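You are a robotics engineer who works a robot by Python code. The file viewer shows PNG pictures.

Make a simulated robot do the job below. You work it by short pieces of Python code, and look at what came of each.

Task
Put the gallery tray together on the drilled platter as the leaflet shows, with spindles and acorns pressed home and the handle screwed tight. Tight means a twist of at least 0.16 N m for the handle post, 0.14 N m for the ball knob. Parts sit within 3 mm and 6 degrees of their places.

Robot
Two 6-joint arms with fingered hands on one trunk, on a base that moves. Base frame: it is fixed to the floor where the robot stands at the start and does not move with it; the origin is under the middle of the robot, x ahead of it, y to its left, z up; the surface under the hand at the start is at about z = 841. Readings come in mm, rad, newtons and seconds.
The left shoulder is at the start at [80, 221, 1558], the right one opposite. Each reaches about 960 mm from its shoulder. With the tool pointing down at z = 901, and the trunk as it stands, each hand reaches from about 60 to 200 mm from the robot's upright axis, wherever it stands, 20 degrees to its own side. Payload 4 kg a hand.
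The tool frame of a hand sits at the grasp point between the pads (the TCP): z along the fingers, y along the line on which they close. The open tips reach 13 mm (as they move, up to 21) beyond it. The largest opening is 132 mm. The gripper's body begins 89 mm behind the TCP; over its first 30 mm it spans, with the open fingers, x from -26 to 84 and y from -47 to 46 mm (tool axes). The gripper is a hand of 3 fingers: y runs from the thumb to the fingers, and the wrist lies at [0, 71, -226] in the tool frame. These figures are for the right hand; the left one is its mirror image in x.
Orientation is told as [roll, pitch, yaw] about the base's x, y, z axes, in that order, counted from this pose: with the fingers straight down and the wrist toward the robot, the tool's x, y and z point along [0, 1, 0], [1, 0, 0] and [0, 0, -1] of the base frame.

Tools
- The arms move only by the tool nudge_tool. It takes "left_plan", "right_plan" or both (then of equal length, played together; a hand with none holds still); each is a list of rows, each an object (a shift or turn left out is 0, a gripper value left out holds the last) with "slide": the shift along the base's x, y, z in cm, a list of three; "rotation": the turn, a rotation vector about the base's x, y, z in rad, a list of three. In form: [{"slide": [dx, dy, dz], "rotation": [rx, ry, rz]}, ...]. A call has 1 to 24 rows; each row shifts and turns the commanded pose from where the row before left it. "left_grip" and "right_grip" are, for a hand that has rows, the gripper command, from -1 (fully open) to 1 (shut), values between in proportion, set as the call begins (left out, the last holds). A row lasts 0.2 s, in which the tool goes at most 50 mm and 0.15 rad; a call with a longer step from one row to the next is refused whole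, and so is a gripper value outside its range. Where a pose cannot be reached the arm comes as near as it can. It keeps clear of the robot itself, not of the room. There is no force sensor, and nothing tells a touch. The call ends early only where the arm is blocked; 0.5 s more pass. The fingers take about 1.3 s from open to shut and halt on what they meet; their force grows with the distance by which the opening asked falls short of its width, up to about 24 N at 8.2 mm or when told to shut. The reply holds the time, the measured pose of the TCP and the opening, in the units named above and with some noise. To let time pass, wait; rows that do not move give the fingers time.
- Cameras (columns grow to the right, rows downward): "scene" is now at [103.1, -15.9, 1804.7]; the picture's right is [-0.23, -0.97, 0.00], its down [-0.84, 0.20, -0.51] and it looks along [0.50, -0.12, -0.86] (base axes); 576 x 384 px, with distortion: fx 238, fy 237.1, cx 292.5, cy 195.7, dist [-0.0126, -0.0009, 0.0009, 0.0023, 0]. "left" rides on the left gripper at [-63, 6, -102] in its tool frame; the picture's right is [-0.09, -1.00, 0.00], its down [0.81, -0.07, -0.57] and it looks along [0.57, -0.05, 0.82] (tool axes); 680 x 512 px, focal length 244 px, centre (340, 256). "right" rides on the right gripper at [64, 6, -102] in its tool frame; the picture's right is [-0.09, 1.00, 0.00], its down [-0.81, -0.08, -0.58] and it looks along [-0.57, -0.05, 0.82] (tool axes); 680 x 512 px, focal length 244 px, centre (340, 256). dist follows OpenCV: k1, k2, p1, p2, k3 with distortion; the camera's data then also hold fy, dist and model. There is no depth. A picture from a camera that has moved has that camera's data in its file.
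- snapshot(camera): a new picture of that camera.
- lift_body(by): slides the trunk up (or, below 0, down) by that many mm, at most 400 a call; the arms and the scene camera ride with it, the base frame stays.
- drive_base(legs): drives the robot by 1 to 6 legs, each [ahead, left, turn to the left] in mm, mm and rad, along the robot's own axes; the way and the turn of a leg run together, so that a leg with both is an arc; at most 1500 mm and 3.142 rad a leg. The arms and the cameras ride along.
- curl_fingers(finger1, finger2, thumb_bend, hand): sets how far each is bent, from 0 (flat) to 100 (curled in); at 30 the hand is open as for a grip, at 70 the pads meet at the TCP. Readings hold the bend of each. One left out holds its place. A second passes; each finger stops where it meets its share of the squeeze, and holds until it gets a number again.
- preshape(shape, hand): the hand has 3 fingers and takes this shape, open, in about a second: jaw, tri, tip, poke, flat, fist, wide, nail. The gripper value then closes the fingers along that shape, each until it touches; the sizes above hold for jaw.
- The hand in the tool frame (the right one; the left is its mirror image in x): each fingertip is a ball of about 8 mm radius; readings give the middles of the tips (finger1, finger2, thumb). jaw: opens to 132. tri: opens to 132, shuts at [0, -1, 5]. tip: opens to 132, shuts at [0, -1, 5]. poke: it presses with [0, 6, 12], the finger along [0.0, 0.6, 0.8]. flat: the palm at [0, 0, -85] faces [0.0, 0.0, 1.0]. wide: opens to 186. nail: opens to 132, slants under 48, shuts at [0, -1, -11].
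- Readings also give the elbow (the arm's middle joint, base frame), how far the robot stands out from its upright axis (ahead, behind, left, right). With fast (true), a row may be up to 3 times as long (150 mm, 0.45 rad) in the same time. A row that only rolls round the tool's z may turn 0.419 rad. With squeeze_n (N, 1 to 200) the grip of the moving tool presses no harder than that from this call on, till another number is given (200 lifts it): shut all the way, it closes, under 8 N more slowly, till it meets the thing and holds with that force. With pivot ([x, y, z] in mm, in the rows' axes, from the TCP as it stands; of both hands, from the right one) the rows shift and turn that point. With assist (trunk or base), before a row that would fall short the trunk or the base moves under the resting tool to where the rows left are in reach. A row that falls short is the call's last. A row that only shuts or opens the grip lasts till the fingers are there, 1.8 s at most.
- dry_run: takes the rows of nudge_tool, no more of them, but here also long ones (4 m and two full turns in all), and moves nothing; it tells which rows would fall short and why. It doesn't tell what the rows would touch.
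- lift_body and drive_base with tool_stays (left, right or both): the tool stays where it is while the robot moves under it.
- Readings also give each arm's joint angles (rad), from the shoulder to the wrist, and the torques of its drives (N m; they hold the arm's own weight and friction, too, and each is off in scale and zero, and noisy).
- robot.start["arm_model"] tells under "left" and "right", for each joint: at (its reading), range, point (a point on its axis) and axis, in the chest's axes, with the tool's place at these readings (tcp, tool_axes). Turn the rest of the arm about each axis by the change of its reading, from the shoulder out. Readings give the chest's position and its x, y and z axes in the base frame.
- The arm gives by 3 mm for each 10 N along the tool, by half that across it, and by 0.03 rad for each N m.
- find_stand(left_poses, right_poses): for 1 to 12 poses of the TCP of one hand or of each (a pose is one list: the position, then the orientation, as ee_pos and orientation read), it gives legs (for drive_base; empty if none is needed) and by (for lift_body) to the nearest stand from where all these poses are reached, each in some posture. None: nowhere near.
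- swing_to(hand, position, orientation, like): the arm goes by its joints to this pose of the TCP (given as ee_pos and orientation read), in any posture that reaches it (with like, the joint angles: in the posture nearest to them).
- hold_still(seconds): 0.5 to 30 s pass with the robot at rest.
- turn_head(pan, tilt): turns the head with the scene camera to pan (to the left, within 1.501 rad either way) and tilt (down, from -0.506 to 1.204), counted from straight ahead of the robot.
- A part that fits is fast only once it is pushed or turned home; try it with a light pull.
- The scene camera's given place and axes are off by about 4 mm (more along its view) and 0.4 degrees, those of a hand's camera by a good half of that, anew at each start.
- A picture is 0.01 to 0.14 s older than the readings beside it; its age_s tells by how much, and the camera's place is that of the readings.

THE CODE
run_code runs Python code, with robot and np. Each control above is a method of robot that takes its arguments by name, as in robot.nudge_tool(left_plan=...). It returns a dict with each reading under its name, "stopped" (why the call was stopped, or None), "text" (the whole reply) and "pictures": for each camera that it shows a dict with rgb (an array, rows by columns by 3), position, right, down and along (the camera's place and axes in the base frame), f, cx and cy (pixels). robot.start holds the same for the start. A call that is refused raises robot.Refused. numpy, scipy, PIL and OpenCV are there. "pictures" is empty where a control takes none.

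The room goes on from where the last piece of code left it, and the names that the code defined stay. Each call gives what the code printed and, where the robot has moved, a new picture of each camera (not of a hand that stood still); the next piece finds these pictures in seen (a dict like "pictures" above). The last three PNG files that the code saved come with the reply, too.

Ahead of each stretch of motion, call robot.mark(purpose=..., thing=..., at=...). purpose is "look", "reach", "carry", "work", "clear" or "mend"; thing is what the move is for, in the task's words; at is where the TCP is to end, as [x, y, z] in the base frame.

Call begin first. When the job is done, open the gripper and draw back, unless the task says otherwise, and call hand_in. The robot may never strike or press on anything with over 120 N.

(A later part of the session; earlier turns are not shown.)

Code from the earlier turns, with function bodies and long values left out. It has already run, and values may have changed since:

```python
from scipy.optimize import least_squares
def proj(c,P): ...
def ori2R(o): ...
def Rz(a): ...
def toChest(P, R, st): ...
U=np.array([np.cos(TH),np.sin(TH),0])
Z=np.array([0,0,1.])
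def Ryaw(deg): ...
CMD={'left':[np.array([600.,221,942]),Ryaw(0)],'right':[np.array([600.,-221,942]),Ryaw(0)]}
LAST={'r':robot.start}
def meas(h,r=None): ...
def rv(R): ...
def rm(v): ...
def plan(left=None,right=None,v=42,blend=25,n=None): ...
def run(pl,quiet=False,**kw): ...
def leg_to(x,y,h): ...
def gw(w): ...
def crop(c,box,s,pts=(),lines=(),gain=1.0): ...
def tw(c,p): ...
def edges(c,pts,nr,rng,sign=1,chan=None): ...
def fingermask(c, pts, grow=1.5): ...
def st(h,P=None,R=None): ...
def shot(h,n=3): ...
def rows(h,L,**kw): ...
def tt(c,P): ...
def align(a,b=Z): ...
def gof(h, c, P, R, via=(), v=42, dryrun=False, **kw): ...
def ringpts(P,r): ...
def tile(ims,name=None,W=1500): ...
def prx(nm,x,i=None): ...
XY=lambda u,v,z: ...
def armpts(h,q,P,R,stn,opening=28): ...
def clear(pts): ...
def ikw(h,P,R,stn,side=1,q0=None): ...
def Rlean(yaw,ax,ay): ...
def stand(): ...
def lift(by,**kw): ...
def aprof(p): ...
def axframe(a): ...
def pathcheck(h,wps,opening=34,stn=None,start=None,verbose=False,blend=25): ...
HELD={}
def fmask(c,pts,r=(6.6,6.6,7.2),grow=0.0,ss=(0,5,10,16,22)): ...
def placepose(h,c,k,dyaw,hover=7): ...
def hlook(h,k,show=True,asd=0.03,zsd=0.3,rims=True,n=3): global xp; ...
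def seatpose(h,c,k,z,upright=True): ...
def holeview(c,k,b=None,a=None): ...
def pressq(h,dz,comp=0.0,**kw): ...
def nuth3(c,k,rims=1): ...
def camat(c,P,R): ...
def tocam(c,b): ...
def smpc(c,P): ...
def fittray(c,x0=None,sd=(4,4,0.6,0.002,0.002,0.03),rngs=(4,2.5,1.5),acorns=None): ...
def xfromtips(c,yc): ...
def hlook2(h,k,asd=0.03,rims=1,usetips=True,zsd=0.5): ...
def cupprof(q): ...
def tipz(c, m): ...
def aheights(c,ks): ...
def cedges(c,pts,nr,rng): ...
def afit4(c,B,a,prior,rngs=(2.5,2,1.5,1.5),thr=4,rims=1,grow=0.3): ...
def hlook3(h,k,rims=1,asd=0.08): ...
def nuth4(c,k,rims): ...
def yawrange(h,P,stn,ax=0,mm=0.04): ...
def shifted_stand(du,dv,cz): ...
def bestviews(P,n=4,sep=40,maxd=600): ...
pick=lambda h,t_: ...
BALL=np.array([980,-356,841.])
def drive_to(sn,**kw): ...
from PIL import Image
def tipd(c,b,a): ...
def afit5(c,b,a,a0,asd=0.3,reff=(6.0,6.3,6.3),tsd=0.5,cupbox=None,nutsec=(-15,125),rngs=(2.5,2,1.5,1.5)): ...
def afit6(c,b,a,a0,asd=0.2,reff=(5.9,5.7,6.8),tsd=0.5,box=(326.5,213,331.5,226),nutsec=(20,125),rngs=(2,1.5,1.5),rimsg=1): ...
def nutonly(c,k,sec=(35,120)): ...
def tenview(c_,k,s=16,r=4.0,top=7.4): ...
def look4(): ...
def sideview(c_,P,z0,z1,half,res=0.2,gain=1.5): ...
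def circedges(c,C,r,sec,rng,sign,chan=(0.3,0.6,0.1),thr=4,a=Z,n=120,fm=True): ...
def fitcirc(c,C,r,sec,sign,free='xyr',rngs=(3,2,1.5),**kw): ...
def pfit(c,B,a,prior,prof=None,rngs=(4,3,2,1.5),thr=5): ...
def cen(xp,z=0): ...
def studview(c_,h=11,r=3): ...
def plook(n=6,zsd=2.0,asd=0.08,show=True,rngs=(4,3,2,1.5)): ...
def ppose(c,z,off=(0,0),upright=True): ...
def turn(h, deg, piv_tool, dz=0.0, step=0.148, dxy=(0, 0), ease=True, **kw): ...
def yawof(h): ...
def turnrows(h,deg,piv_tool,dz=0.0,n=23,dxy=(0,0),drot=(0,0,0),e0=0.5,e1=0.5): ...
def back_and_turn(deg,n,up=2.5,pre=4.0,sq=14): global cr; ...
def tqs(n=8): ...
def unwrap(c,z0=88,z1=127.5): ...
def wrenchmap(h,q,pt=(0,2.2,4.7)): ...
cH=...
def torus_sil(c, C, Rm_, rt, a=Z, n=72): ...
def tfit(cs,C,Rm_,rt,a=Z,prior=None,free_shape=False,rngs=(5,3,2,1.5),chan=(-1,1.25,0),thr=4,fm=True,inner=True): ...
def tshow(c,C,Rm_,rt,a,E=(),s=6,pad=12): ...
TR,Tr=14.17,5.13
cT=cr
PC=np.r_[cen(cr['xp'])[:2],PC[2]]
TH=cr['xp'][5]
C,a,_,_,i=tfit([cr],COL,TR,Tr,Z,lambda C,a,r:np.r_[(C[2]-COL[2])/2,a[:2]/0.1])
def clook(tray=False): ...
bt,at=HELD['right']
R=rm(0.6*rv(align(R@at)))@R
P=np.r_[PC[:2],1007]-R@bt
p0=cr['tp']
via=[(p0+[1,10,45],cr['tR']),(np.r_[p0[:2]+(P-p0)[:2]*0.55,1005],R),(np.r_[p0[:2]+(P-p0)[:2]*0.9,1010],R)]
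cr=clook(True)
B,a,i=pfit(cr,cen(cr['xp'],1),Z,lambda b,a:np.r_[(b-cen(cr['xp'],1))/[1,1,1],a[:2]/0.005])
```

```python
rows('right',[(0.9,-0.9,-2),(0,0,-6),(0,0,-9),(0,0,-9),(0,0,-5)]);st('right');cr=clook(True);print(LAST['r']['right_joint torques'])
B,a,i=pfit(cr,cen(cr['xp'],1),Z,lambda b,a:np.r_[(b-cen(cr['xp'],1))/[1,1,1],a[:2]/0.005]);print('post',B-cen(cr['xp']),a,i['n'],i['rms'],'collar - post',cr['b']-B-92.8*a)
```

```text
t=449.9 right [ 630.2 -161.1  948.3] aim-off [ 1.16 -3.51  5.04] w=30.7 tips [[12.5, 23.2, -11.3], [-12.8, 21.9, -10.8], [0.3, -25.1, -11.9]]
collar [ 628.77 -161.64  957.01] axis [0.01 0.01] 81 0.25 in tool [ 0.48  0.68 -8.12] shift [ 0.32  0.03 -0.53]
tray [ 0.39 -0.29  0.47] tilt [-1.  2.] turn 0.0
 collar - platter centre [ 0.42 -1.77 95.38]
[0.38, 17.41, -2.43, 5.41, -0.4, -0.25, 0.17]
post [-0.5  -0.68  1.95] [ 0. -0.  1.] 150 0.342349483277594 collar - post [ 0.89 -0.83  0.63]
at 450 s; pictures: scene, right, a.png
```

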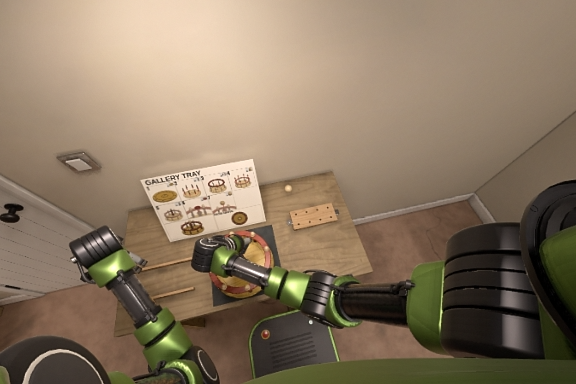

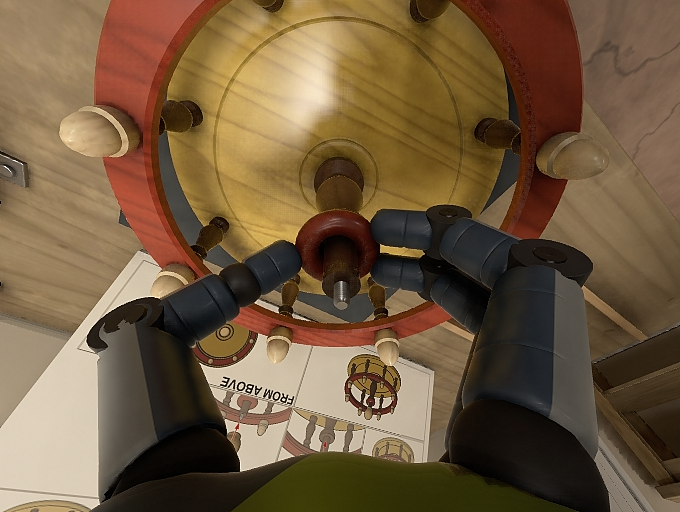

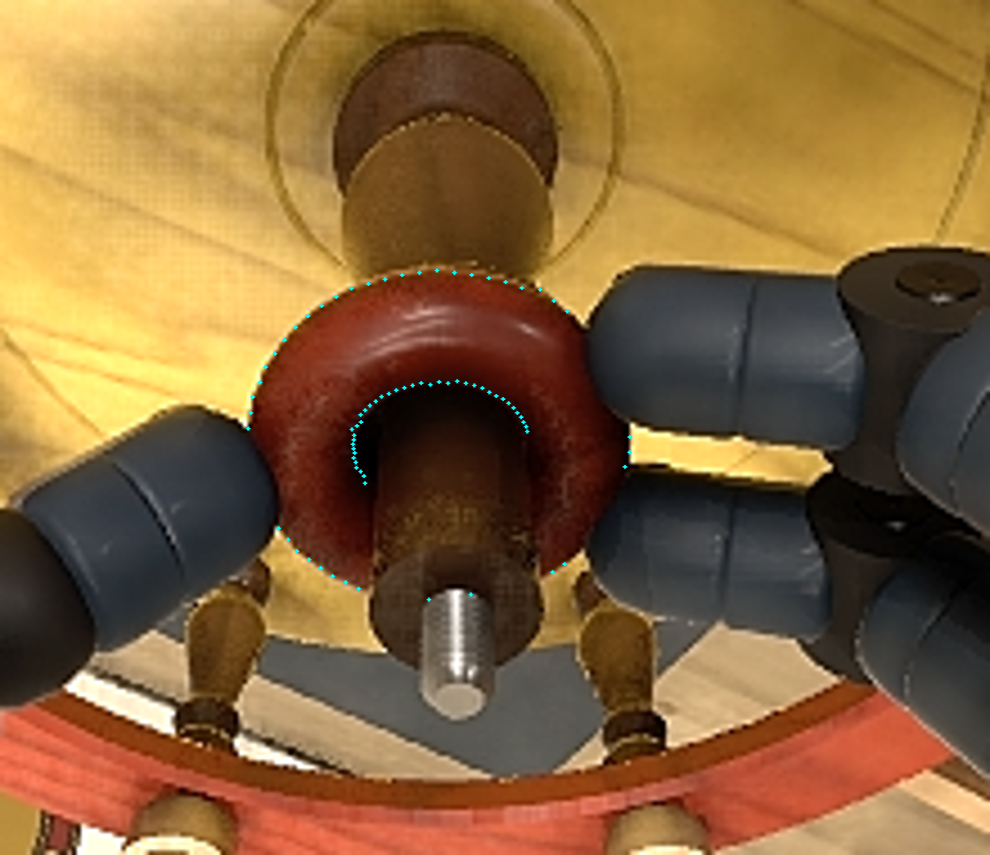

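```python
print(stand(),shifted_stand(-10,-280,1585))
def yr2(P,stn,ax):
    p,_=toChest(P,np.eye(3),stn);az=np.degrees(np.arctan2(p[1]+221,p[0]-74)+stn[2]);q=None;ms=[]
    for rel in range(166,-167,-8):
        Rr=Rlean(az+rel,ax,0);m,q=ikw('right',P-Rr@np.array([0,1.5,4.5]),Rr,stn,1 if rel>0 else -1,q0=q);ms.append(m)
    ms=np.array(ms);return round(az),round(float(np.hypot(p[0]-74,p[1]+221))),round(float(ms[2:-2].min()),2),round(float(ms[0]),2),round(float(ms[-1]),2)
for du,dv in ((-10,-280),(-10,-340),(-10,-380),(-10,-420),(-10,-460),(-10,-500),(-100,-280),(-150,-280),(-200,-280),(-250,-280)):
    stn=shifted_stand(du,dv,1586)
    print(du,dv,[(ax,)+yr2(np.r_[PC[:2],1003],stn,ax) for ax in (0,-8,-15,-22)])
```

```text
(261.6, -355.3, 0.187, np.float64(1583.4)) (np.float64(259.0271369102051), np.float64(-357.5393939849031), 0.185, 1585)
-10 -280 [(0, 58, 472, -0.36, 0.19, 0.27), (-8, 58, 472, -0.27, 0.14, 0.22), (-15, 58, 472, -0.15, 0.12, 0.18), (-22, 58, 472, -0.02, 0.1, 0.16)]
-10 -340 [(0, 63, 517, -0.2, 0.19, 0.27), (-8, 63, 517, -0.15, 0.15, 0.22), (-15, 63, 517, -0.07, 0.12, 0.19), (-22, 63, 517, 0.01, 0.1, 0.17)]
-10 -380 [(0, 65, 549, -0.02, 0.19, 0.28), (-8, 65, 549, -0.04, 0.15, 0.23), (-15, 65, 549, -0.02, 0.13, 0.2), (-22, 65, 549, 0.05, 0.11, 0.18)]
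-10 -420 [(0, 67, 582, -0.29, 0.2, 0.29), (-8, 67, 582, 0.08, 0.16, 0.24), (-15, 67, 582, 0.07, 0.14, 0.21), (-22, 67, 582, 0.12, 0.12, 0.19)]
-10 -460 [(0, 70, 616, -1.91, 0.22, -0.59), (-8, 70, 616, -2.21, 0.18, -0.55), (-15, 70, 616, 0.22, 0.15, 0.23), (-22, 70, 616, -0.0, -0.01, -0.02)]
-10 -500 [(0, 71, 651, -1.44, 0.24, -0.63), (-8, 71, 651, -0.17, 0.2, 0.29), (-15, 71, 651, -0.28, -0.07, -0.03), (-22, 71, 651, -0.12, -0.12, -0.12)]
-100 -280 [(0, 51, 537, -0.09, 0.19, 0.28), (-8, 51, 537, -0.09, 0.15, 0.23), (-15, 51, 537, -0.03, 0.13, 0.2), (-22, 51, 537, 0.04, 0.11, 0.17)]
-150 -280 [(0, 48, 576, -2.65, 0.2, -0.57), (-8, 48, 576, 0.05, 0.16, 0.24), (-15, 48, 576, 0.05, 0.14, 0.21), (-22, 48, 576, 0.1, 0.12, 0.19)]
-200 -280 [(0, 45, 617, -2.0, 0.22, -0.6), (-8, 45, 617, -0.21, 0.18, 0.26), (-15, 45, 617, 0.23, 0.15, 0.23), (-22, 45, 617, -0.01, -0.02, -0.03)]
-250 -280 [(0, 43, 659, -0.3, 0.25, 0.35), (-8, 43, 659, -0.2, 0.21, -0.65), (-15, 43, 659, -0.1, -0.06, -0.06), (-22, 43, 659, -0.14, -0.15, -0.15)]
at 450 s; pictures: none, as the robot has not moved
```

```python
for dv in (-385,-395,-405,-415,-425,-435):
    stn=shifted_stand(-10,dv,1584)
    print(dv,[(ax,z)+yr2(np.r_[PC[:2],z],stn,ax)[1:3] for ax in (0,-4,-8) for z in (998,1004)])
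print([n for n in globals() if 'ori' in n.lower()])
def R2ori(R):
    from scipy.spatial.transform import Rotation as Rr
    R0=ori2R([0,0,0]);return Rr.from_matrix(R@R0.T).as_euler('xyz')
print(np.abs(ori2R(R2ori(Rlean(50,-8,0)))-Rlean(50,-8,0)).max())
for ax in (0,-5,-8):
    poses=[[float(x) for x in np.r_[np.r_[PC[:2],1001]-Rlean(65+rel,ax,0)@np.array([0,1.5,4.5]),R2ori(Rlean(65+rel,ax,0))]] for rel in (160,120,80,50,25,0,-25,-50,-80,-120,-160)]
    try: r=robot.find_stand(right_poses=poses);print(ax,r['text'][:400])
    except Exception as e: print(ax,e)
print(LAST['r']['text'][-500:])
```

```text
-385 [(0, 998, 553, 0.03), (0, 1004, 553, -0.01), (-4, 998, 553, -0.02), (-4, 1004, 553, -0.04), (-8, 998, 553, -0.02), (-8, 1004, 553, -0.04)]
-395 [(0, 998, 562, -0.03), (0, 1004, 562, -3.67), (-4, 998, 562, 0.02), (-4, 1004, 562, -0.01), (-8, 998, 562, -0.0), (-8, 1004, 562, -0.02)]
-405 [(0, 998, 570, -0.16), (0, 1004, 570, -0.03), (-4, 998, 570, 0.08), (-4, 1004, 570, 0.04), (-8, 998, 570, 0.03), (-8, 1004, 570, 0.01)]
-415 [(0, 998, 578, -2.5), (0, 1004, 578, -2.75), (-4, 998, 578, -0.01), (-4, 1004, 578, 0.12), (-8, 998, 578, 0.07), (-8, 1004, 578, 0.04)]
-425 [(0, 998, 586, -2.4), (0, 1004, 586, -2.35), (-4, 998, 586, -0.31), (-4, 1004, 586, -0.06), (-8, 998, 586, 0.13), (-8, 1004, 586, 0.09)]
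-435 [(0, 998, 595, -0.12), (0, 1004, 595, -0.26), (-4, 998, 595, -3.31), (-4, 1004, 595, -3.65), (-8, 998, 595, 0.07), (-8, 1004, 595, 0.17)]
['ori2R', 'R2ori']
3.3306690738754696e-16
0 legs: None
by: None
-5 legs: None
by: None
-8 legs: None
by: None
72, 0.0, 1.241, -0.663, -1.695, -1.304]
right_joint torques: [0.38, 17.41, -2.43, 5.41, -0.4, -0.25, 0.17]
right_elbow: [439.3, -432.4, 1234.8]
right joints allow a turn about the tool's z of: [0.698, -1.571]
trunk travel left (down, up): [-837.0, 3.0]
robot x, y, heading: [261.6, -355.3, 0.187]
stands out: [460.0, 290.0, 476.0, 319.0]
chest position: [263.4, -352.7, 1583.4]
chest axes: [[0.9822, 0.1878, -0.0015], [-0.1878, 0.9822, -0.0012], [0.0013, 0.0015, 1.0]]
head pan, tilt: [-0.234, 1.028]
at 450 s; pictures: scene
```

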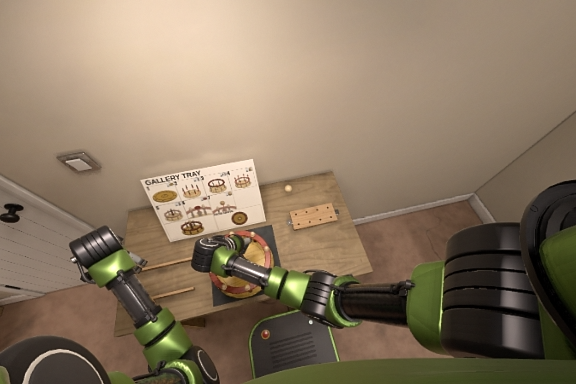

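```python
for dv in (-420,-430,-440,-450):
    stn=shifted_stand(-10,dv,1584)
    print(dv,[(ax,z)+yr2(np.r_[PC[:2],z],stn,ax)[1:] for ax in (-12,-15) for z in (996,1004)])
# the ball in the last pictures
def sfit(c,C,r,prior,rngs=(5,3,2,1.5),sec=((-180,180),),sign=0,chan=(0.3,0.6,0.1),thr=4,fm=True,free_r=False):
    C=np.array(C,float)
    def sil(C,r,t):
        d=C-c['position'];D=np.linalg.norm(d);d=d/D;e1=np.cross(d,c['down']);e1/=np.linalg.norm(e1);e2=np.cross(d,e1)
        u=np.cos(t)[:,None]*e1+np.sin(t)[:,None]*e2;return proj(c,C-d*r*r/D+u*r*np.sqrt(1-r*r/D/D))
    t=np.linspace(0,2*np.pi,120,endpoint=False)
    for rng in rngs:
        p=sil(C,r,t);nr=sil(C,r+0.5,t)-p;nr/=np.linalg.norm(nr,axis=1)[:,None];ang=np.degrees(np.arctan2(nr[:,0],-nr[:,1]))
        s,g=edges(c,p,nr,rng,sign,chan);ok=(g>thr)&np.any([(ang>=lo)&(ang<=hi) for lo,hi in sec],axis=0)
        if fm: ok&=~fingermask(c,p,1.0)
        E=(p+s[:,None]*nr)[ok];N=nr[ok]
        def f(x):
            e=((sil(C+x[:3],r+x[3]*free_r,t[ok])-E)*N).sum(1)/(0.6 if rng<=2 else 1.5)
            return np.r_[np.sign(e)*np.sqrt(np.log1p(2*e*e)/2),x[3]*0.01,prior(C+x[:3])]
        so=least_squares(f,np.zeros(4));C=C+so.x[:3];r=r+so.x[3]*free_r
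    return C,r,dict(n=len(E),E=E,rms=float(np.sqrt(np.mean(so.fun[:len(E)]**2))*0.6),sil=sil(C,r,t))
def sshow(c,i,s=8,pad=14,extra=()):
    p=i['sil'];lo=np.floor(p.min(0)).astype(int)-pad;hi=np.ceil(p.max(0)).astype(int)+pad
    return crop(c,(lo[0],lo[1],hi[0],hi[1]),s,pts=i['E'],lines=[np.vstack([p,p[:1]])]+list(extra),gain=1.2)
IM=[]
for c_ in (cT,cH):
    C,r,i=sfit(c_,BALL+[0,0,18.5],17.2,lambda C:np.r_[(C[2]-859.5)/0.05],rngs=(7,5,3,2,1.5),free_r=True);print(C,r,i['n'],i['rms']);IM.append(sshow(c_,i))
tile(IM)
for yaw in (130,140,150):
    R=Rlean(yaw,-14,0);G=BALL+[0,0,18.5]-R@np.array([0,1.5,4.5]);stn=stand()[:3]+(1464,)
    m,q=ikw('right',G,R,stn);print(yaw,round(m,2),clear(armpts('right',q,G,R,stn,50)),ikw('right',G+[0,0,165],R,stand())[0])
```

```text
-420 [(-12, 996, 582, 0.08, 0.15, 0.23), (-12, 1004, 582, 0.05, 0.15, 0.22), (-15, 996, 582, 0.09, 0.14, 0.21), (-15, 1004, 582, 0.06, 0.14, 0.21)]
-430 [(-12, 996, 591, 0.12, 0.15, 0.23), (-12, 1004, 591, 0.09, 0.15, 0.22), (-15, 996, 591, 0.12, 0.14, 0.22), (-15, 1004, 591, 0.09, 0.14, 0.21)]
-440 [(-12, 996, 599, 0.17, 0.16, 0.23), (-12, 1004, 599, 0.13, 0.15, 0.23), (-15, 996, 599, 0.15, 0.15, 0.22), (-15, 1004, 599, 0.12, 0.14, 0.22)]
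-450 [(-12, 996, 608, 0.24, 0.16, 0.24), (-12, 1004, 608, 0.19, 0.16, 0.23), (-15, 996, 608, 0.19, 0.15, 0.23), (-15, 1004, 608, 0.16, 0.15, 0.22)]
[ 980.26 -355.98  859.5 ] 17.34382402799445 120 0.28893569102186994
[ 977.92 -362.7   859.5 ] 18.706203174307845 118 0.3340974935086379
130 -0.02 (np.float64(7.127333200089197), np.float64(77.93010767905231)) 0.50286014201609
140 -0.01 (np.float64(-0.6444066153927679), np.float64(74.39840788390279)) 0.5228322992258984
150 -0.01 (np.float64(-6.414057168069917), np.float64(75.90562071881943)) 0.5401419719512013
at 450 s; pictures: v204.png
```

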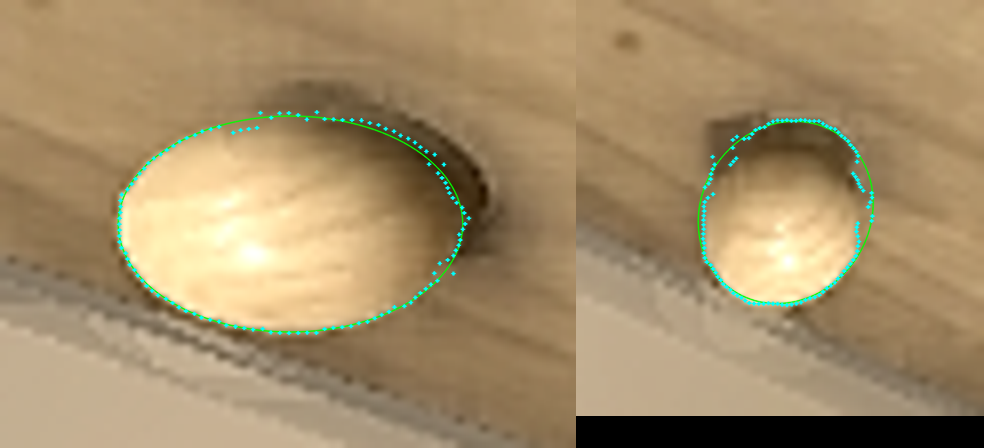

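```python
rows('right',[(-0.6,0.6,-1.3)]);st('right')
robot.mark(purpose='clear',thing='red collar',at=[float(PC[0]),float(PC[1]),1015.0])
r=robot.preshape(shape='jaw',hand='right');LAST['r']=r;st('right')
cr=shot('right',8);cr['xp'],it=fittray(cr);prx('tray',cr['xp']-np.r_[PC,0,0,TH]);S=cen(cr['xp'],93.5)
C,a,_,_,i=tfit([cr],S,TR,Tr,Z,lambda C,a,r:np.r_[(C-S)/[2,2,3],a[:2]/0.15]);print('collar',C-cen(cr['xp']),a,i['n'],i['rms'])
Image.fromarray(np.asarray(crop(cr,(240,150,460,340),4.5,pts=i['E'][0],gain=1.4))).save('a.png')
R=Ryaw(140);BC=np.array([980.2,-356.0,859.5]);GB=np.array([0,1.5,4.5]);G=BC-R@GB;HB=G+[0,0,160]
p0=cr['tp'];viaR=[(np.r_[p0[:2],1018],R),(XY(770,-520,1025),R)]
pathcheck('right',viaR+[(HB,R)],80)
Lp=np.array([403,263,1100.]);RL=Rz(np.radians(30))@meas('left')[1];pathcheck('left',[(Lp,RL)],34)
for z,cz in ((HB[2]-120,1463),(G[2],1463)):
    stn=stand()[:3]+(cz,);m,q=ikw('right',np.r_[G[:2],z],R,stn);print(round(m,2),clear(armpts('right',q,np.r_[G[:2],z],R,stn,52)))
```

```text
t=450.5 right [ 629.1 -161.1  949.4] aim-off [ 0.66 -4.11  7.44] w=30.7 tips [[12.5, 23.2, -11.3], [-12.8, 21.9, -10.8], [0.3, -25.1, -11.9]]
t=451.4 right [ 629.1 -160.9  949.3] aim-off [ 0.66 -3.91  7.34] w=128.1 tips [[12.3, 69.2, 5.2], [-11.5, 68.2, 6.6], [0.4, -73.1, 4.6]]
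tray [ 0.06 -0.15  0.93] tilt [-0.5  1.6] turn 0.03
collar [-0.14 -0.56 95.23] [0.03 0.02 1.  ] 101 0.19511752382251987
margin 0.16 wall 13 leaflet 69 over ring 79 | at end [  0.7  13.4  68.6 999. ]
margin 0.20 wall 315 leaflet 244 over ring 999 | at end [  0.2 474.7 407.7 999. ]
0.7 (np.float64(17.77443368546028), np.float64(49.05898404939997))
0.48 (np.float64(17.77443368546028), np.float64(38.129444033672335))
at 451 s; pictures: scene, right, a.png
```

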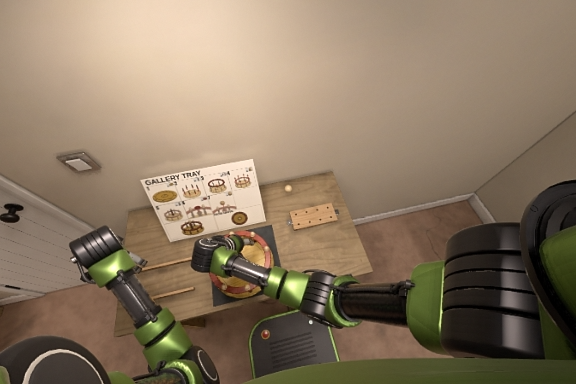

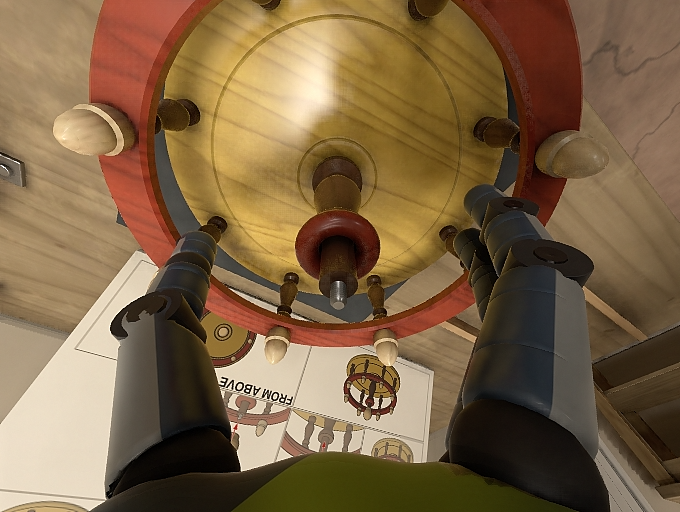

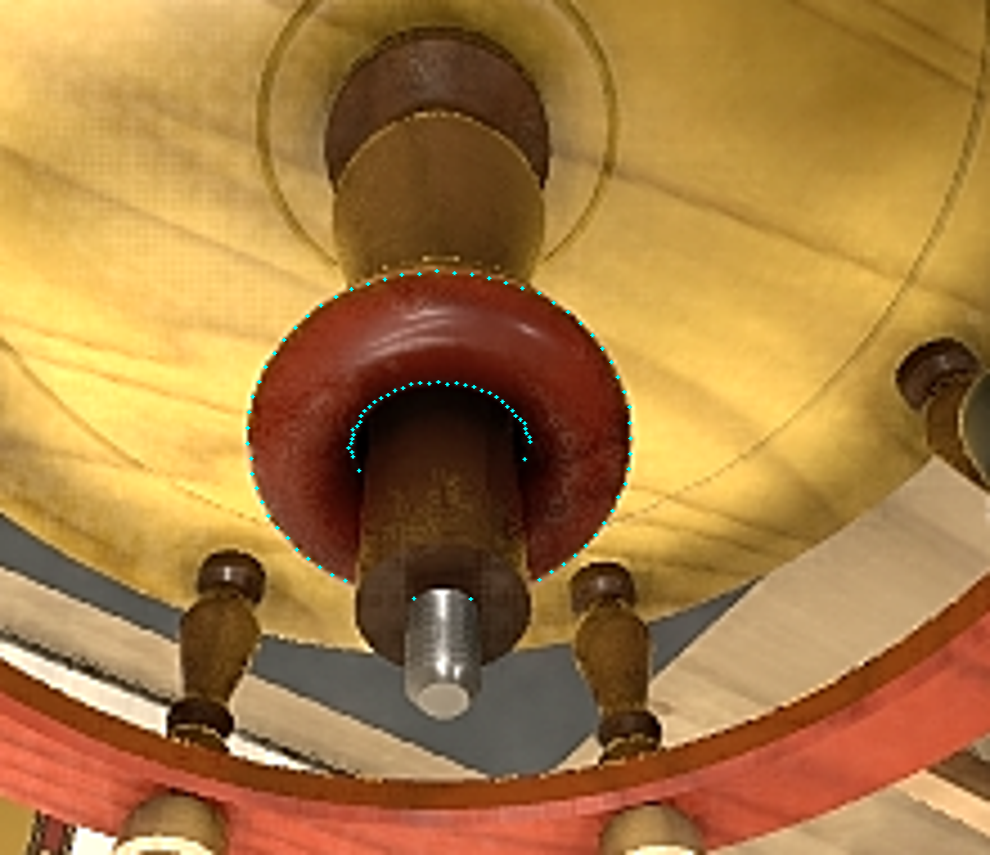

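```python
cC=cr
for yaw in (125,130,135,140,145):
    R_=Ryaw(yaw);G_=BC-R_@GB;stn=stand()[:3]+(1463,);m,q=ikw('right',G_,R_,stn);print(yaw,round(m,2),np.round(clear(armpts('right',q,G_,R_,stn,50)),0))
robot.mark(purpose='reach',thing='ball knob',at=[float(x) for x in G])
HB2=HB-4*np.r_[U[:2],0]+[0,0,4]
dp=CMD['right'][0]-cr['tp'];dR=CMD['right'][1]@cr['tR'].T
wr=[(np.array(a_)+dp,dR@b_) for a_,b_ in viaR+[(HB2,R)]]
pl_,Rl_=meas('left');wl=[(Lp+CMD['left'][0]-pl_,Rz(np.radians(30))@CMD['left'][1])]
pl=plan(left=wl,right=wr,v=40);t=robot.dry_run(**pl)['text'];print(t[:200])
if t.count('short')==0:
    run(pl,True,right_grip=gw(50));st('right',HB2,R);st('left')
    cr=shot('right',6)
    C,r,i=sfit(cr,BC,17.3,lambda C:np.r_[(C[2]-859.5)/0.05],rngs=(4,3,2,1.5),free_r=True);print(C,r,i['n'],i['rms']);Image.fromarray(np.asarray(sshow(cr,i,12))).save('a.png')
```

```text
125 0.18 [25. 24.]
130 0.32 [23. 28.]
135 0.41 [21. 33.]
140 0.48 [18. 38.]
145 0.54 [14. 43.]
every row is in reach
left fingertips at the last pose, as now bent (base frame): [[392.0, 236.0, 1095.0], [416.0, 237.0, 1095.0], [402.0, 287.0, 1096.0]]
right fingertips at the last pose, as now ben
t=455.7 right [ 974.1 -358.7 1028. ] aim-off [-2.91 -4.01  6.8 ] w=51.0 miss [-3.32 -0.98  0.  ] rot [0.5 2.2 1.5] tips [[12.1, 32.8, 5.4], [-10.8, 32.7, 5.5], [0.3, -34.0, 4.2]]
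t=455.7 left [ 403.5  262.5 1099.9] aim-off [1.97 2.92 3.88] w=33.2 tips [[-12.2, 24.6, 5.3], [12.8, 25.0, 5.0], [1.1, -25.7, 4.5]]
[ 982.37 -357.16  859.5 ] 17.195582273963264 120 0.12257582894211956
at 456 s; pictures: scene, right, left, a.png
```

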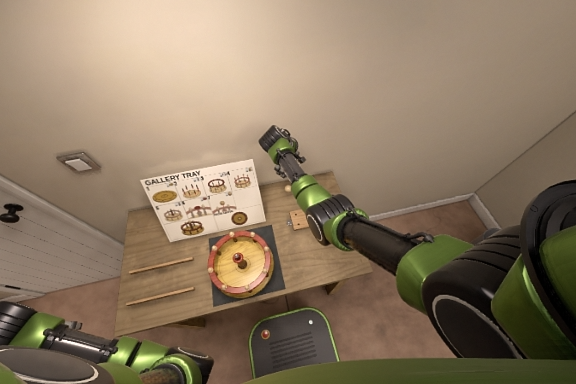

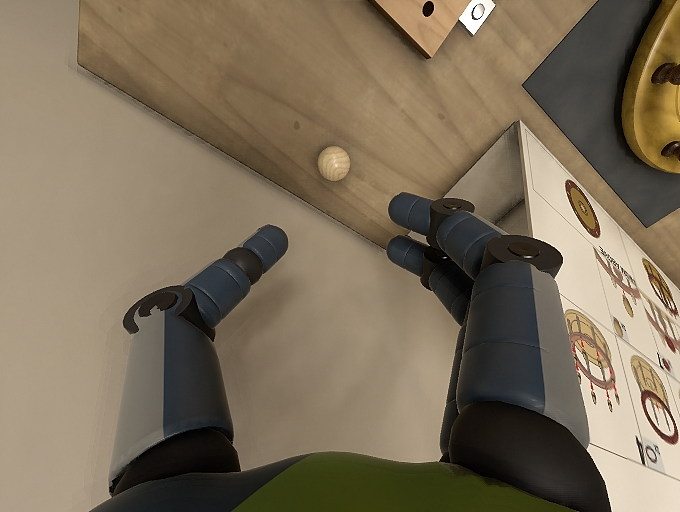

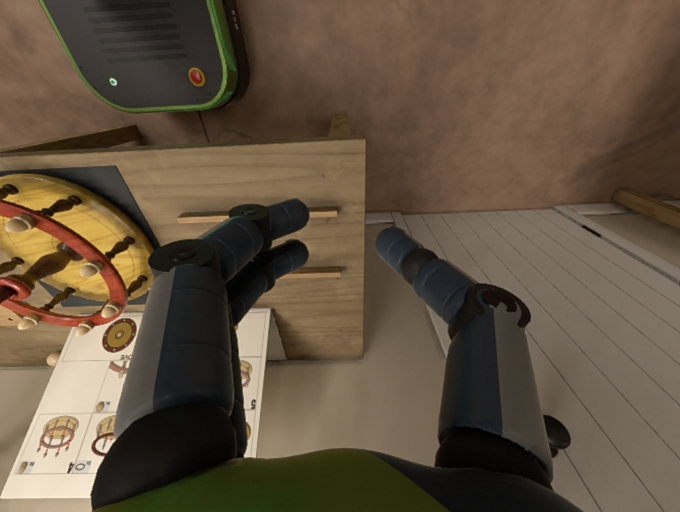

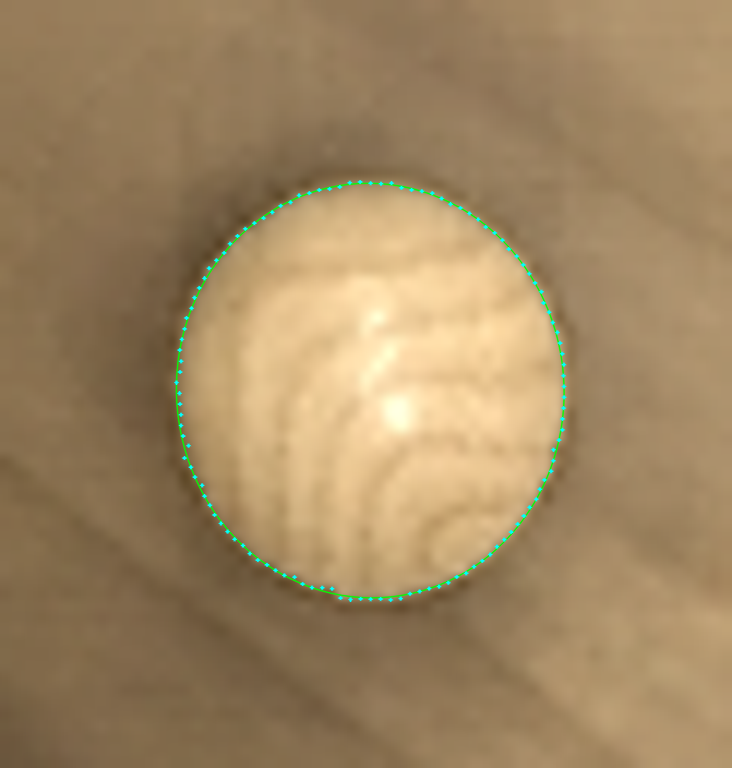

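```python
cB0=cr;BC=C.copy()
lift(-120)
cr=shot('right',8)
C,r,i=sfit(cr,BC,17.2,lambda C:np.r_[(C[2]-859.5)/0.05],rngs=(4,3,2,1.5),free_r=True);print(C,r,i['n'],i['rms'],tt(cr,C));Image.fromarray(np.asarray(sshow(cr,i,9,extra=[proj(cr,ringpts(C-[0,0,18.5],12.5))]))).save('a.png')
```

```text
None [265.3, -353.1, 1464.9]
t=457.6 left [402.2 261.7 982.1] aim-off [1.97 2.92 3.88] w=33.2 tips [[-12.2, 24.6, 5.3], [12.8, 25.0, 5.0], [1.1, -25.7, 4.5]]
t=457.6 right [ 975.1 -358.1  907.2] aim-off [-2.91 -4.01  6.8 ] w=51.0 tips [[12.1, 32.8, 5.4], [-10.8, 32.7, 5.5], [0.3, -34.0, 4.2]]
[ 982.11 -358.08  859.5 ] 17.067712094522875 120 0.15309924746018372 [-4.45 -5.66 48.16]
at 458 s; pictures: scene, right, left, a.png
```

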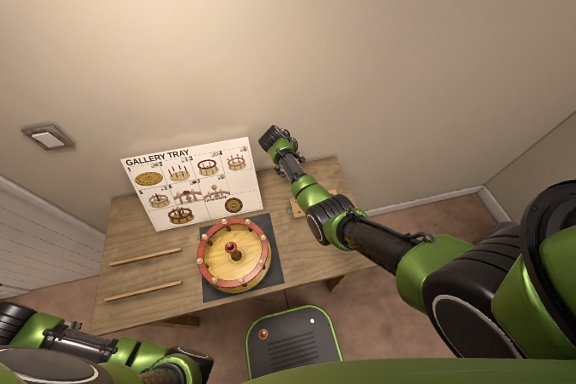

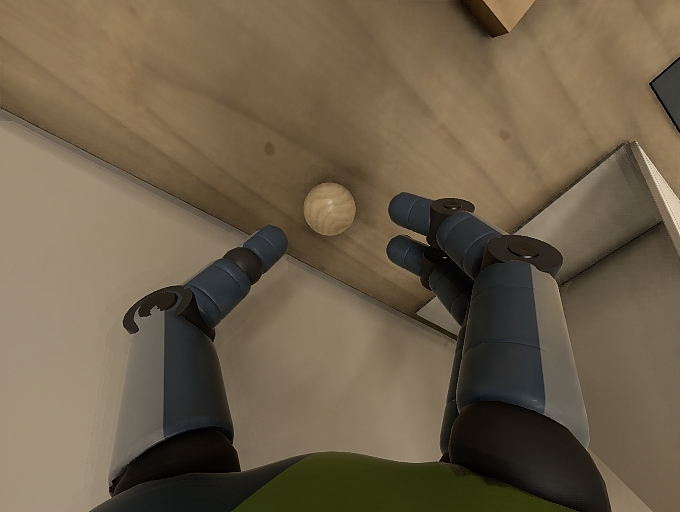

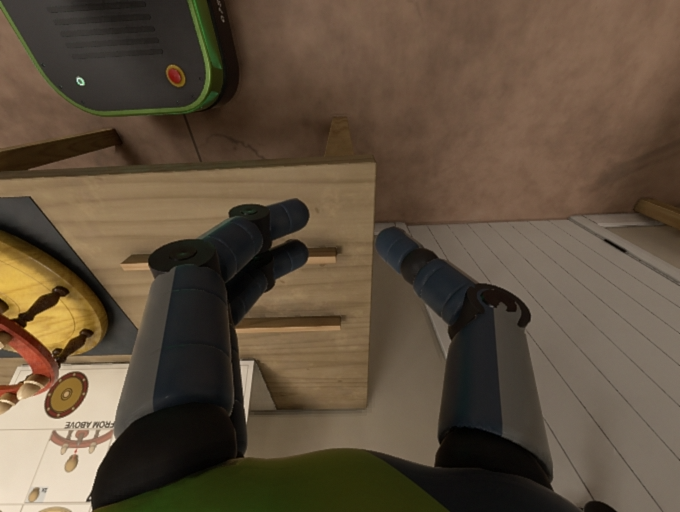

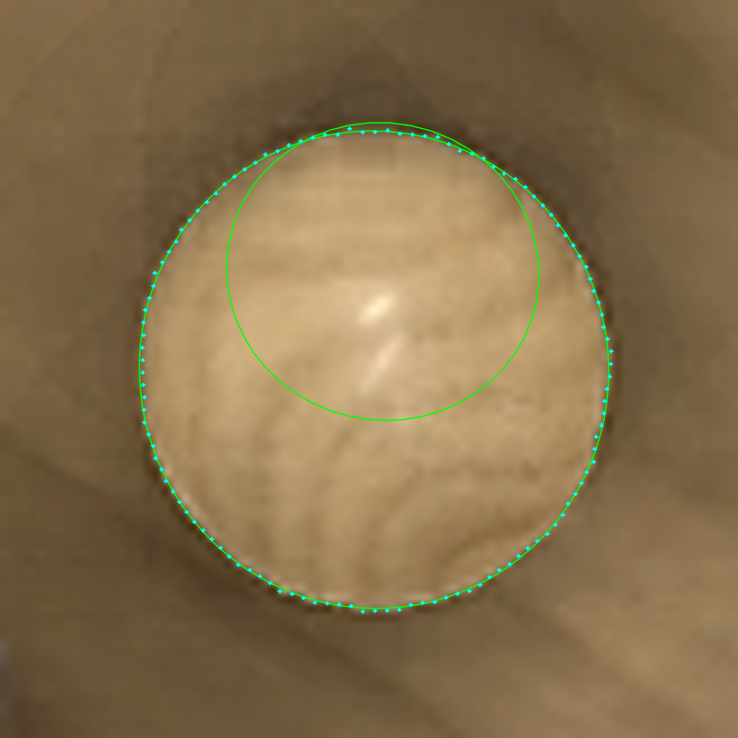

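```python
cB1=cr;BC=C.copy();R=Ryaw(138);GB=np.array([0,1.5,4.0]);G=BC-R@GB
gof('right',cr,G+[-0.8,0,0.5],R,via=[(G+[-1.5,0,25],R)],v=25,dryrun=True);st('right',G,R)
cr=shot('right',8)
C,r,i=sfit(cr,BC,17.1,lambda C:np.r_[(C[2]-859.5)/0.05],rngs=(4,3,2,1.5),free_r=True,sec=((-180,-35),(35,180)));print(C,r,i['n'],i['rms'],tt(cr,C));Image.fromarray(np.asarray(sshow(cr,i,8,extra=[proj(cr,ringpts(C-[0,0,18.5],12.5))]))).save('a.png')
```

```text
t=458.6 right [ 980.3 -360.4  863.5] aim-off [-5.19 -5.13  6.76] w=51.0 miss [-2.92 -1.32  0.  ] rot [-3.7  3.3  2.4] tips [[12.1, 32.8, 5.4], [-10.8, 32.7, 5.5], [0.3, -34.0, 4.2]]
[ 981.77 -358.25  859.5 ] 17.110961624555337 97 0.19814495239967253 [-2.55  0.78  4.24]
at 459 s; pictures: scene, right, a.png
```

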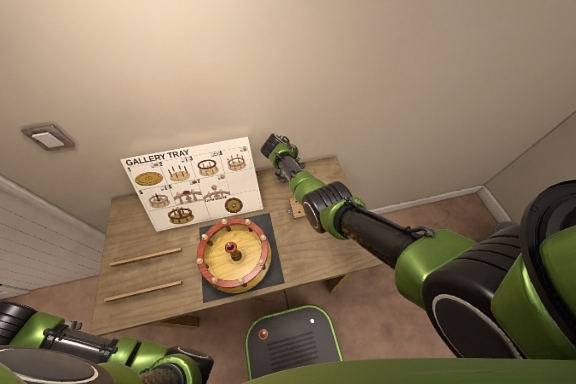

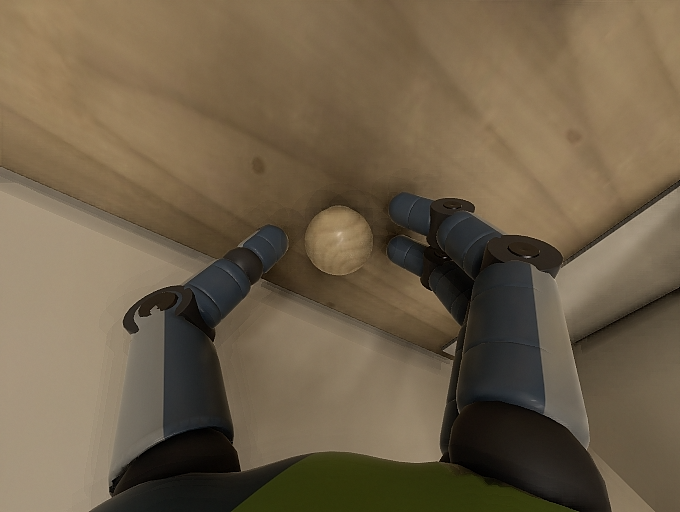

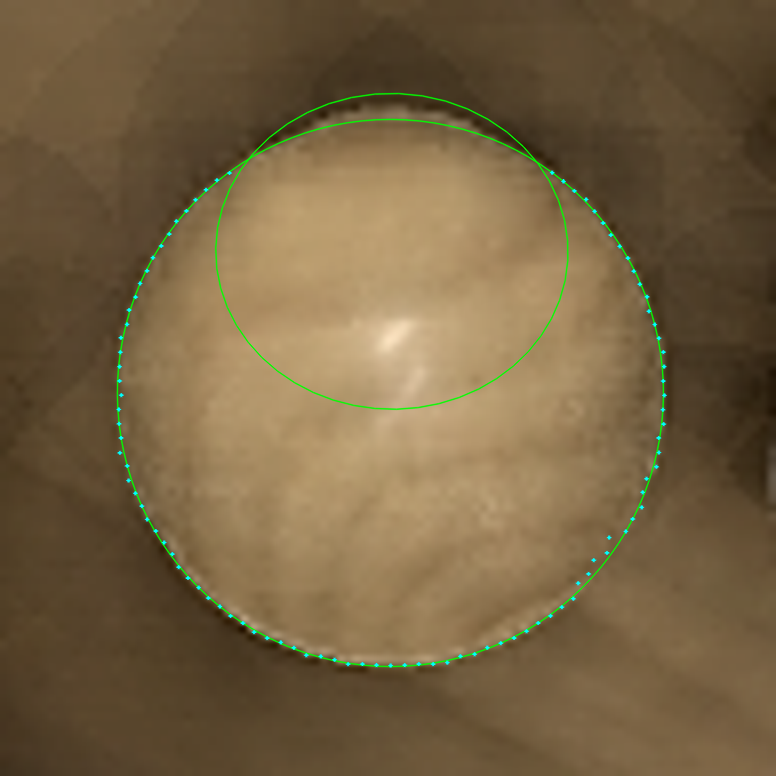

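```python
cB2=cr;BR=17.1;BC=C.copy();d=cr['tR']@np.array([-2.1,-0.6,0])
rows('right',[tuple(d)],right_grip=gw(44));st('right')
cr=shot('right',8);C,r,i=sfit(cr,BC,BR,lambda C:np.r_[(C[2]-859.5)/1.0],rngs=(4,3,2,1.5),sec=((-180,-35),(35,180)));print(C,tt(cr,C));cB3=cr;cB3['b']=C
e=tt(cr,C)
if abs(e[0])<1.3 and abs(e[1]-1.5)<1.5:
    rows('right',[(0,0,0)],right_grip=1,squeeze_n=12);st('right')
    cr=shot('right',8);C,r,i=sfit(cr,C,BR,lambda C:np.r_[(C[2]-859.5)/1.0],rngs=(4,3,2,1.5),sec=((-180,-35),(35,180)));print(C,i['n'],i['rms'],tt(cr,C),tipz(cr,0))
Image.fromarray(np.asarray(sshow(cr,i,8,extra=[proj(cr,ringpts(C-[0,0,18.5],11.6))]))).save('a.png')
```

```text
t=459.5 right [ 982.9 -359.5  864.1] aim-off [-4.44 -5.4   7.37] w=44.1 tips [[12.6, 30.9, 5.2], [-12.0, 29.8, 5.4], [0.6, -29.6, 3.8]]
[ 982.13 -358.64  859.86] [-0.25  1.78  3.92]
t=461.0 right [ 982.8 -359.6  863.8] aim-off [-4.54 -5.5   7.07] w=27.4 tips [[11.8, 20.3, 5.7], [-12.6, 22.4, 5.2], [0.2, -22.1, 3.5]]
[ 981.98 -358.7   860.19] 57 0.16405840127195134 [-0.23  1.8   3.28] 23.22817637781592
at 461 s; pictures: scene, right, a.png
```

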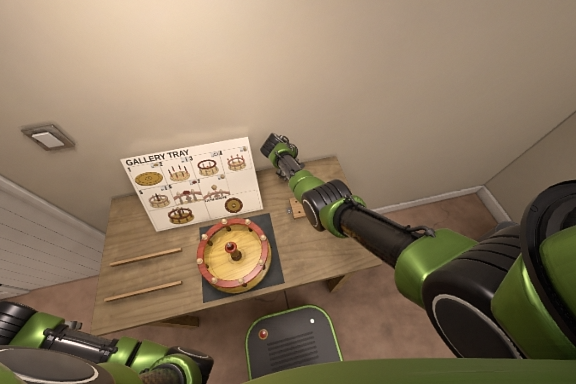

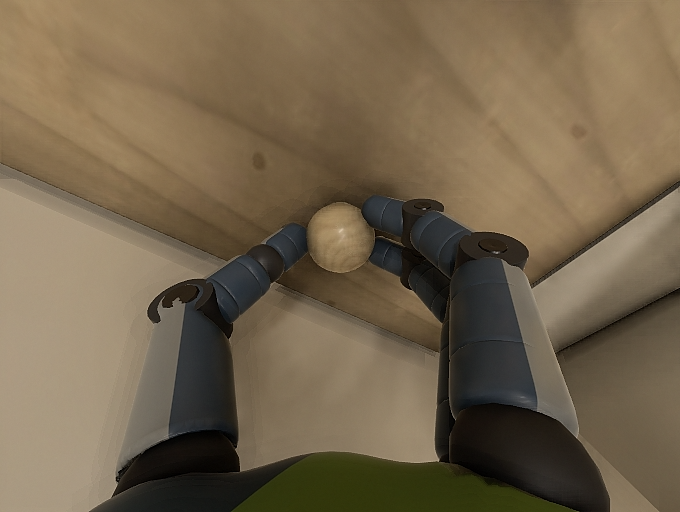

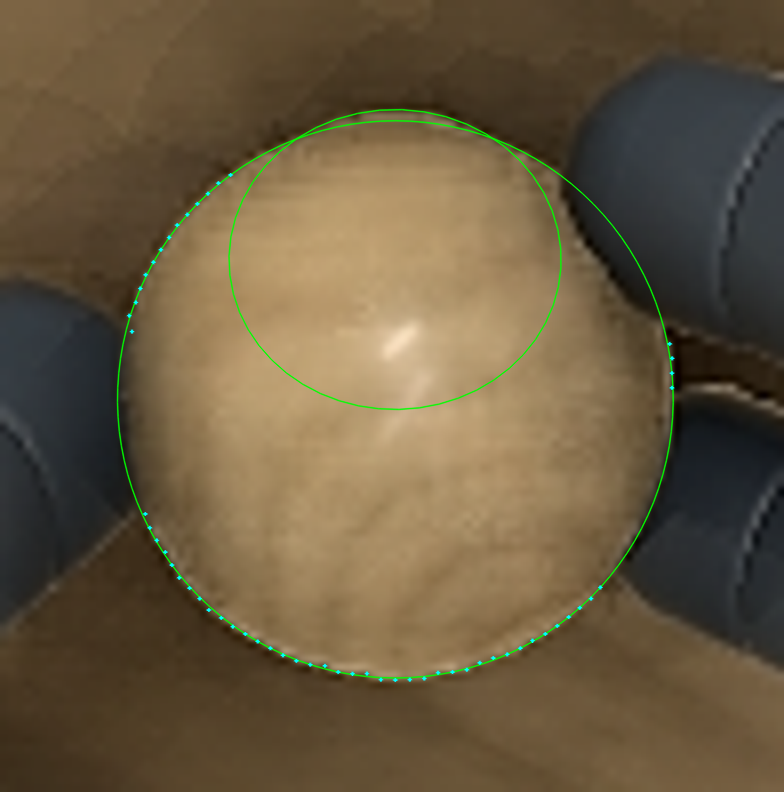

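```python
BR=17.3;BSEC=((-180,-35),(35,180))
C,r,i=sfit(cr,C,BR,lambda C:np.r_[(C[2]-858.5)/2.0],rngs=(3,2,1.5),sec=BSEC);cr['b']=C;cBg=cr;HELD['right']=(tt(cr,C),cr['tR'].T@Z);print(HELD['right'])
robot.mark(purpose='carry',thing='ball knob',at=[float(PC[0]),float(PC[1]),1008.0])
lift(1585-stand()[3])
def blook(tray=False,n=8,xsd=0.7,zsd=2.0):
    c=shot('right',n);bt,at=HELD['right']
    C,r,i=sfit(c,tw(c,bt),BR,lambda C:(tt(c,C)-bt)/[xsd,2,zsd],rngs=(4,3,2,1.5),sec=BSEC);a=c['tR']@at;c.update(b=C,a=a)
    print('ball in tool',tt(c,C),i['n'],round(i['rms'],2),'R',round(tipz(c,0),2),'tq',LAST['r']['right_joint torques'])
    if tray:
        c['xp'],it=fittray(c);prx('tray',c['xp']-np.r_[PC,0,0,TH]);print(' ball - platter centre',C-cen(c['xp']),'by grip',tw(c,bt)-cen(c['xp']))
    Image.fromarray(np.asarray(sshow(c,i,8,extra=[proj(c,C+ringpts([0,0,-18.5],11.6)@axframe(a).T)]))).save('a.png');return c
cr=blook()
R=Ryaw(224)@Ryaw(138).T@cr['tR'];P=np.r_[PC[:2],1042]-R@HELD['right'][0];p0=cr['tp']
via=[(XY(770,-515,1015),Rz(np.radians(25))@cr['tR'])]
pathcheck('right',via+[(P,R)],30)
```

```text
(array([-0.89,  1.75,  4.41]), array([ 0.,  0., -1.]))
None [264.6, -352.8, 1584.0]
t=463.0 left [ 402.4  260.7 1100. ] aim-off [1.87 3.22 1.98] w=33.2 tips [[-12.2, 24.6, 5.3], [12.8, 25.0, 5.0], [1.1, -25.7, 4.5]]
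t=463.0 right [ 982.1 -358.6  982. ] aim-off [-4.54 -5.5   7.07] w=27.3 tips [[11.8, 20.3, 5.7], [-11.8, 20.6, 5.3], [0.2, -22.1, 3.5]]
ball in tool [-1.07  1.49  5.04] 54 0.26 R 22.74 tq [0.85, 25.96, -1.66, 5.98, -0.33, -0.15, 0.1]
margin 0.16 wall 20 leaflet 78 over ring 91 | at end [  0.2 319.3 219.8 229.6]
at 463 s; pictures: scene, right, left, a.png
```

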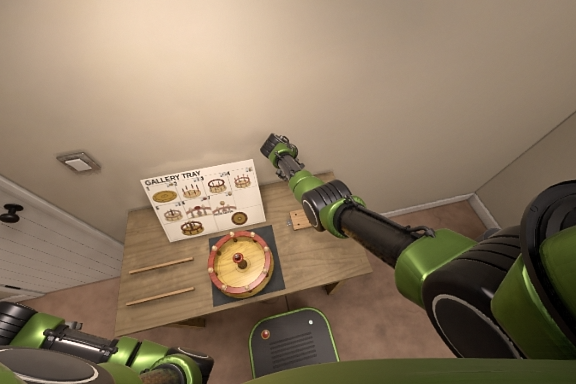

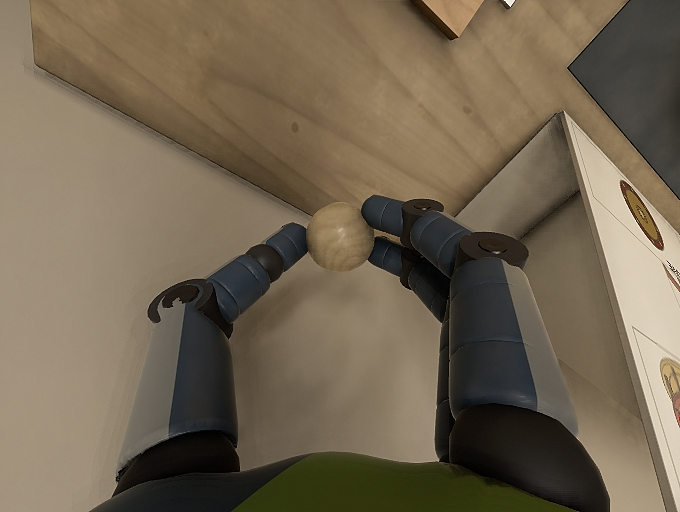

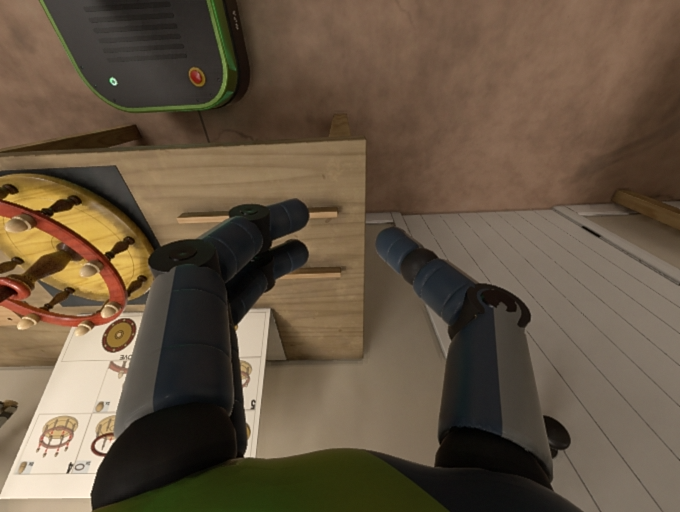

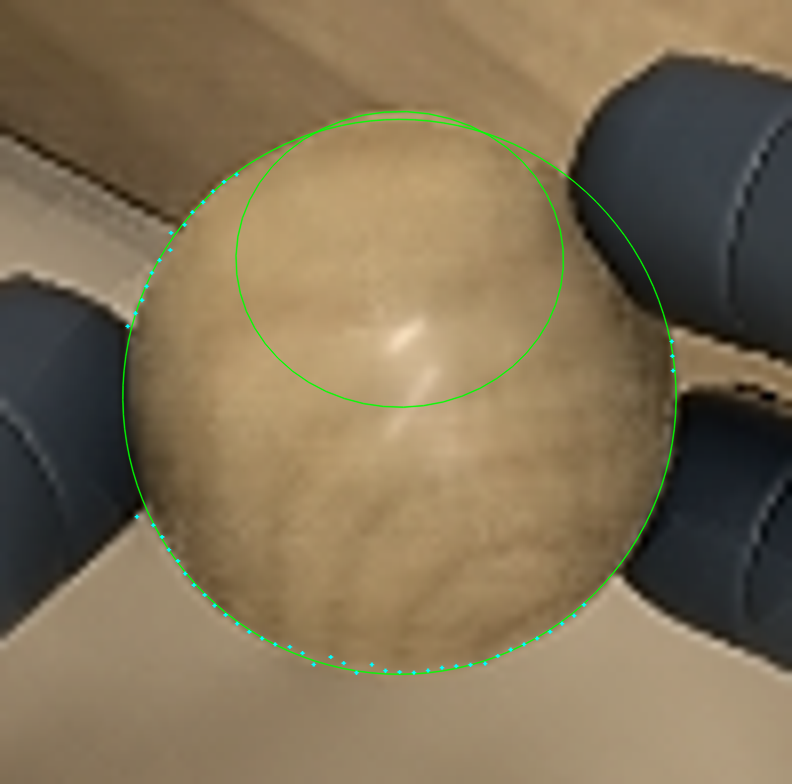

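```python
gof('right',cr,P,R,via=via,v=40,dryrun=True);st('right',P,R);cr=blook(True)
sn=shifted_stand(-10,-442,1584);print(sn,leg_to(*sn[:3]))
```

```text
t=466.2 right [ 632.7 -159.3 1049.9] aim-off [-1.09 -5.98 10.89] w=27.8 miss [ 2.87 -0.31  3.49] rot [ 4.  -2.8 -6. ] tips [[11.8, 20.3, 5.7], [-11.8, 20.6, 5.3], [-0.4, -23.1, 3.3]]
ball in tool [-0.99  1.59  3.42] 56 0.42 R 23.2 tq [0.77, 13.35, -1.52, 6.26, 0.04, 0.15, 0.1]
tray [ 0.79 -1.26  0.93] tilt [-1.2  0.7] turn -0.0
 ball - platter centre [  2.15   0.22 184.27] by grip [  2.11   0.04 183.28]
(np.float64(289.6605986745675), np.float64(-516.616705441727), 0.185, 1584) [-2.2555941047239854, -163.7235410214736, -0.0020000000000000018]
at 466 s; pictures: scene, right, a.png
```

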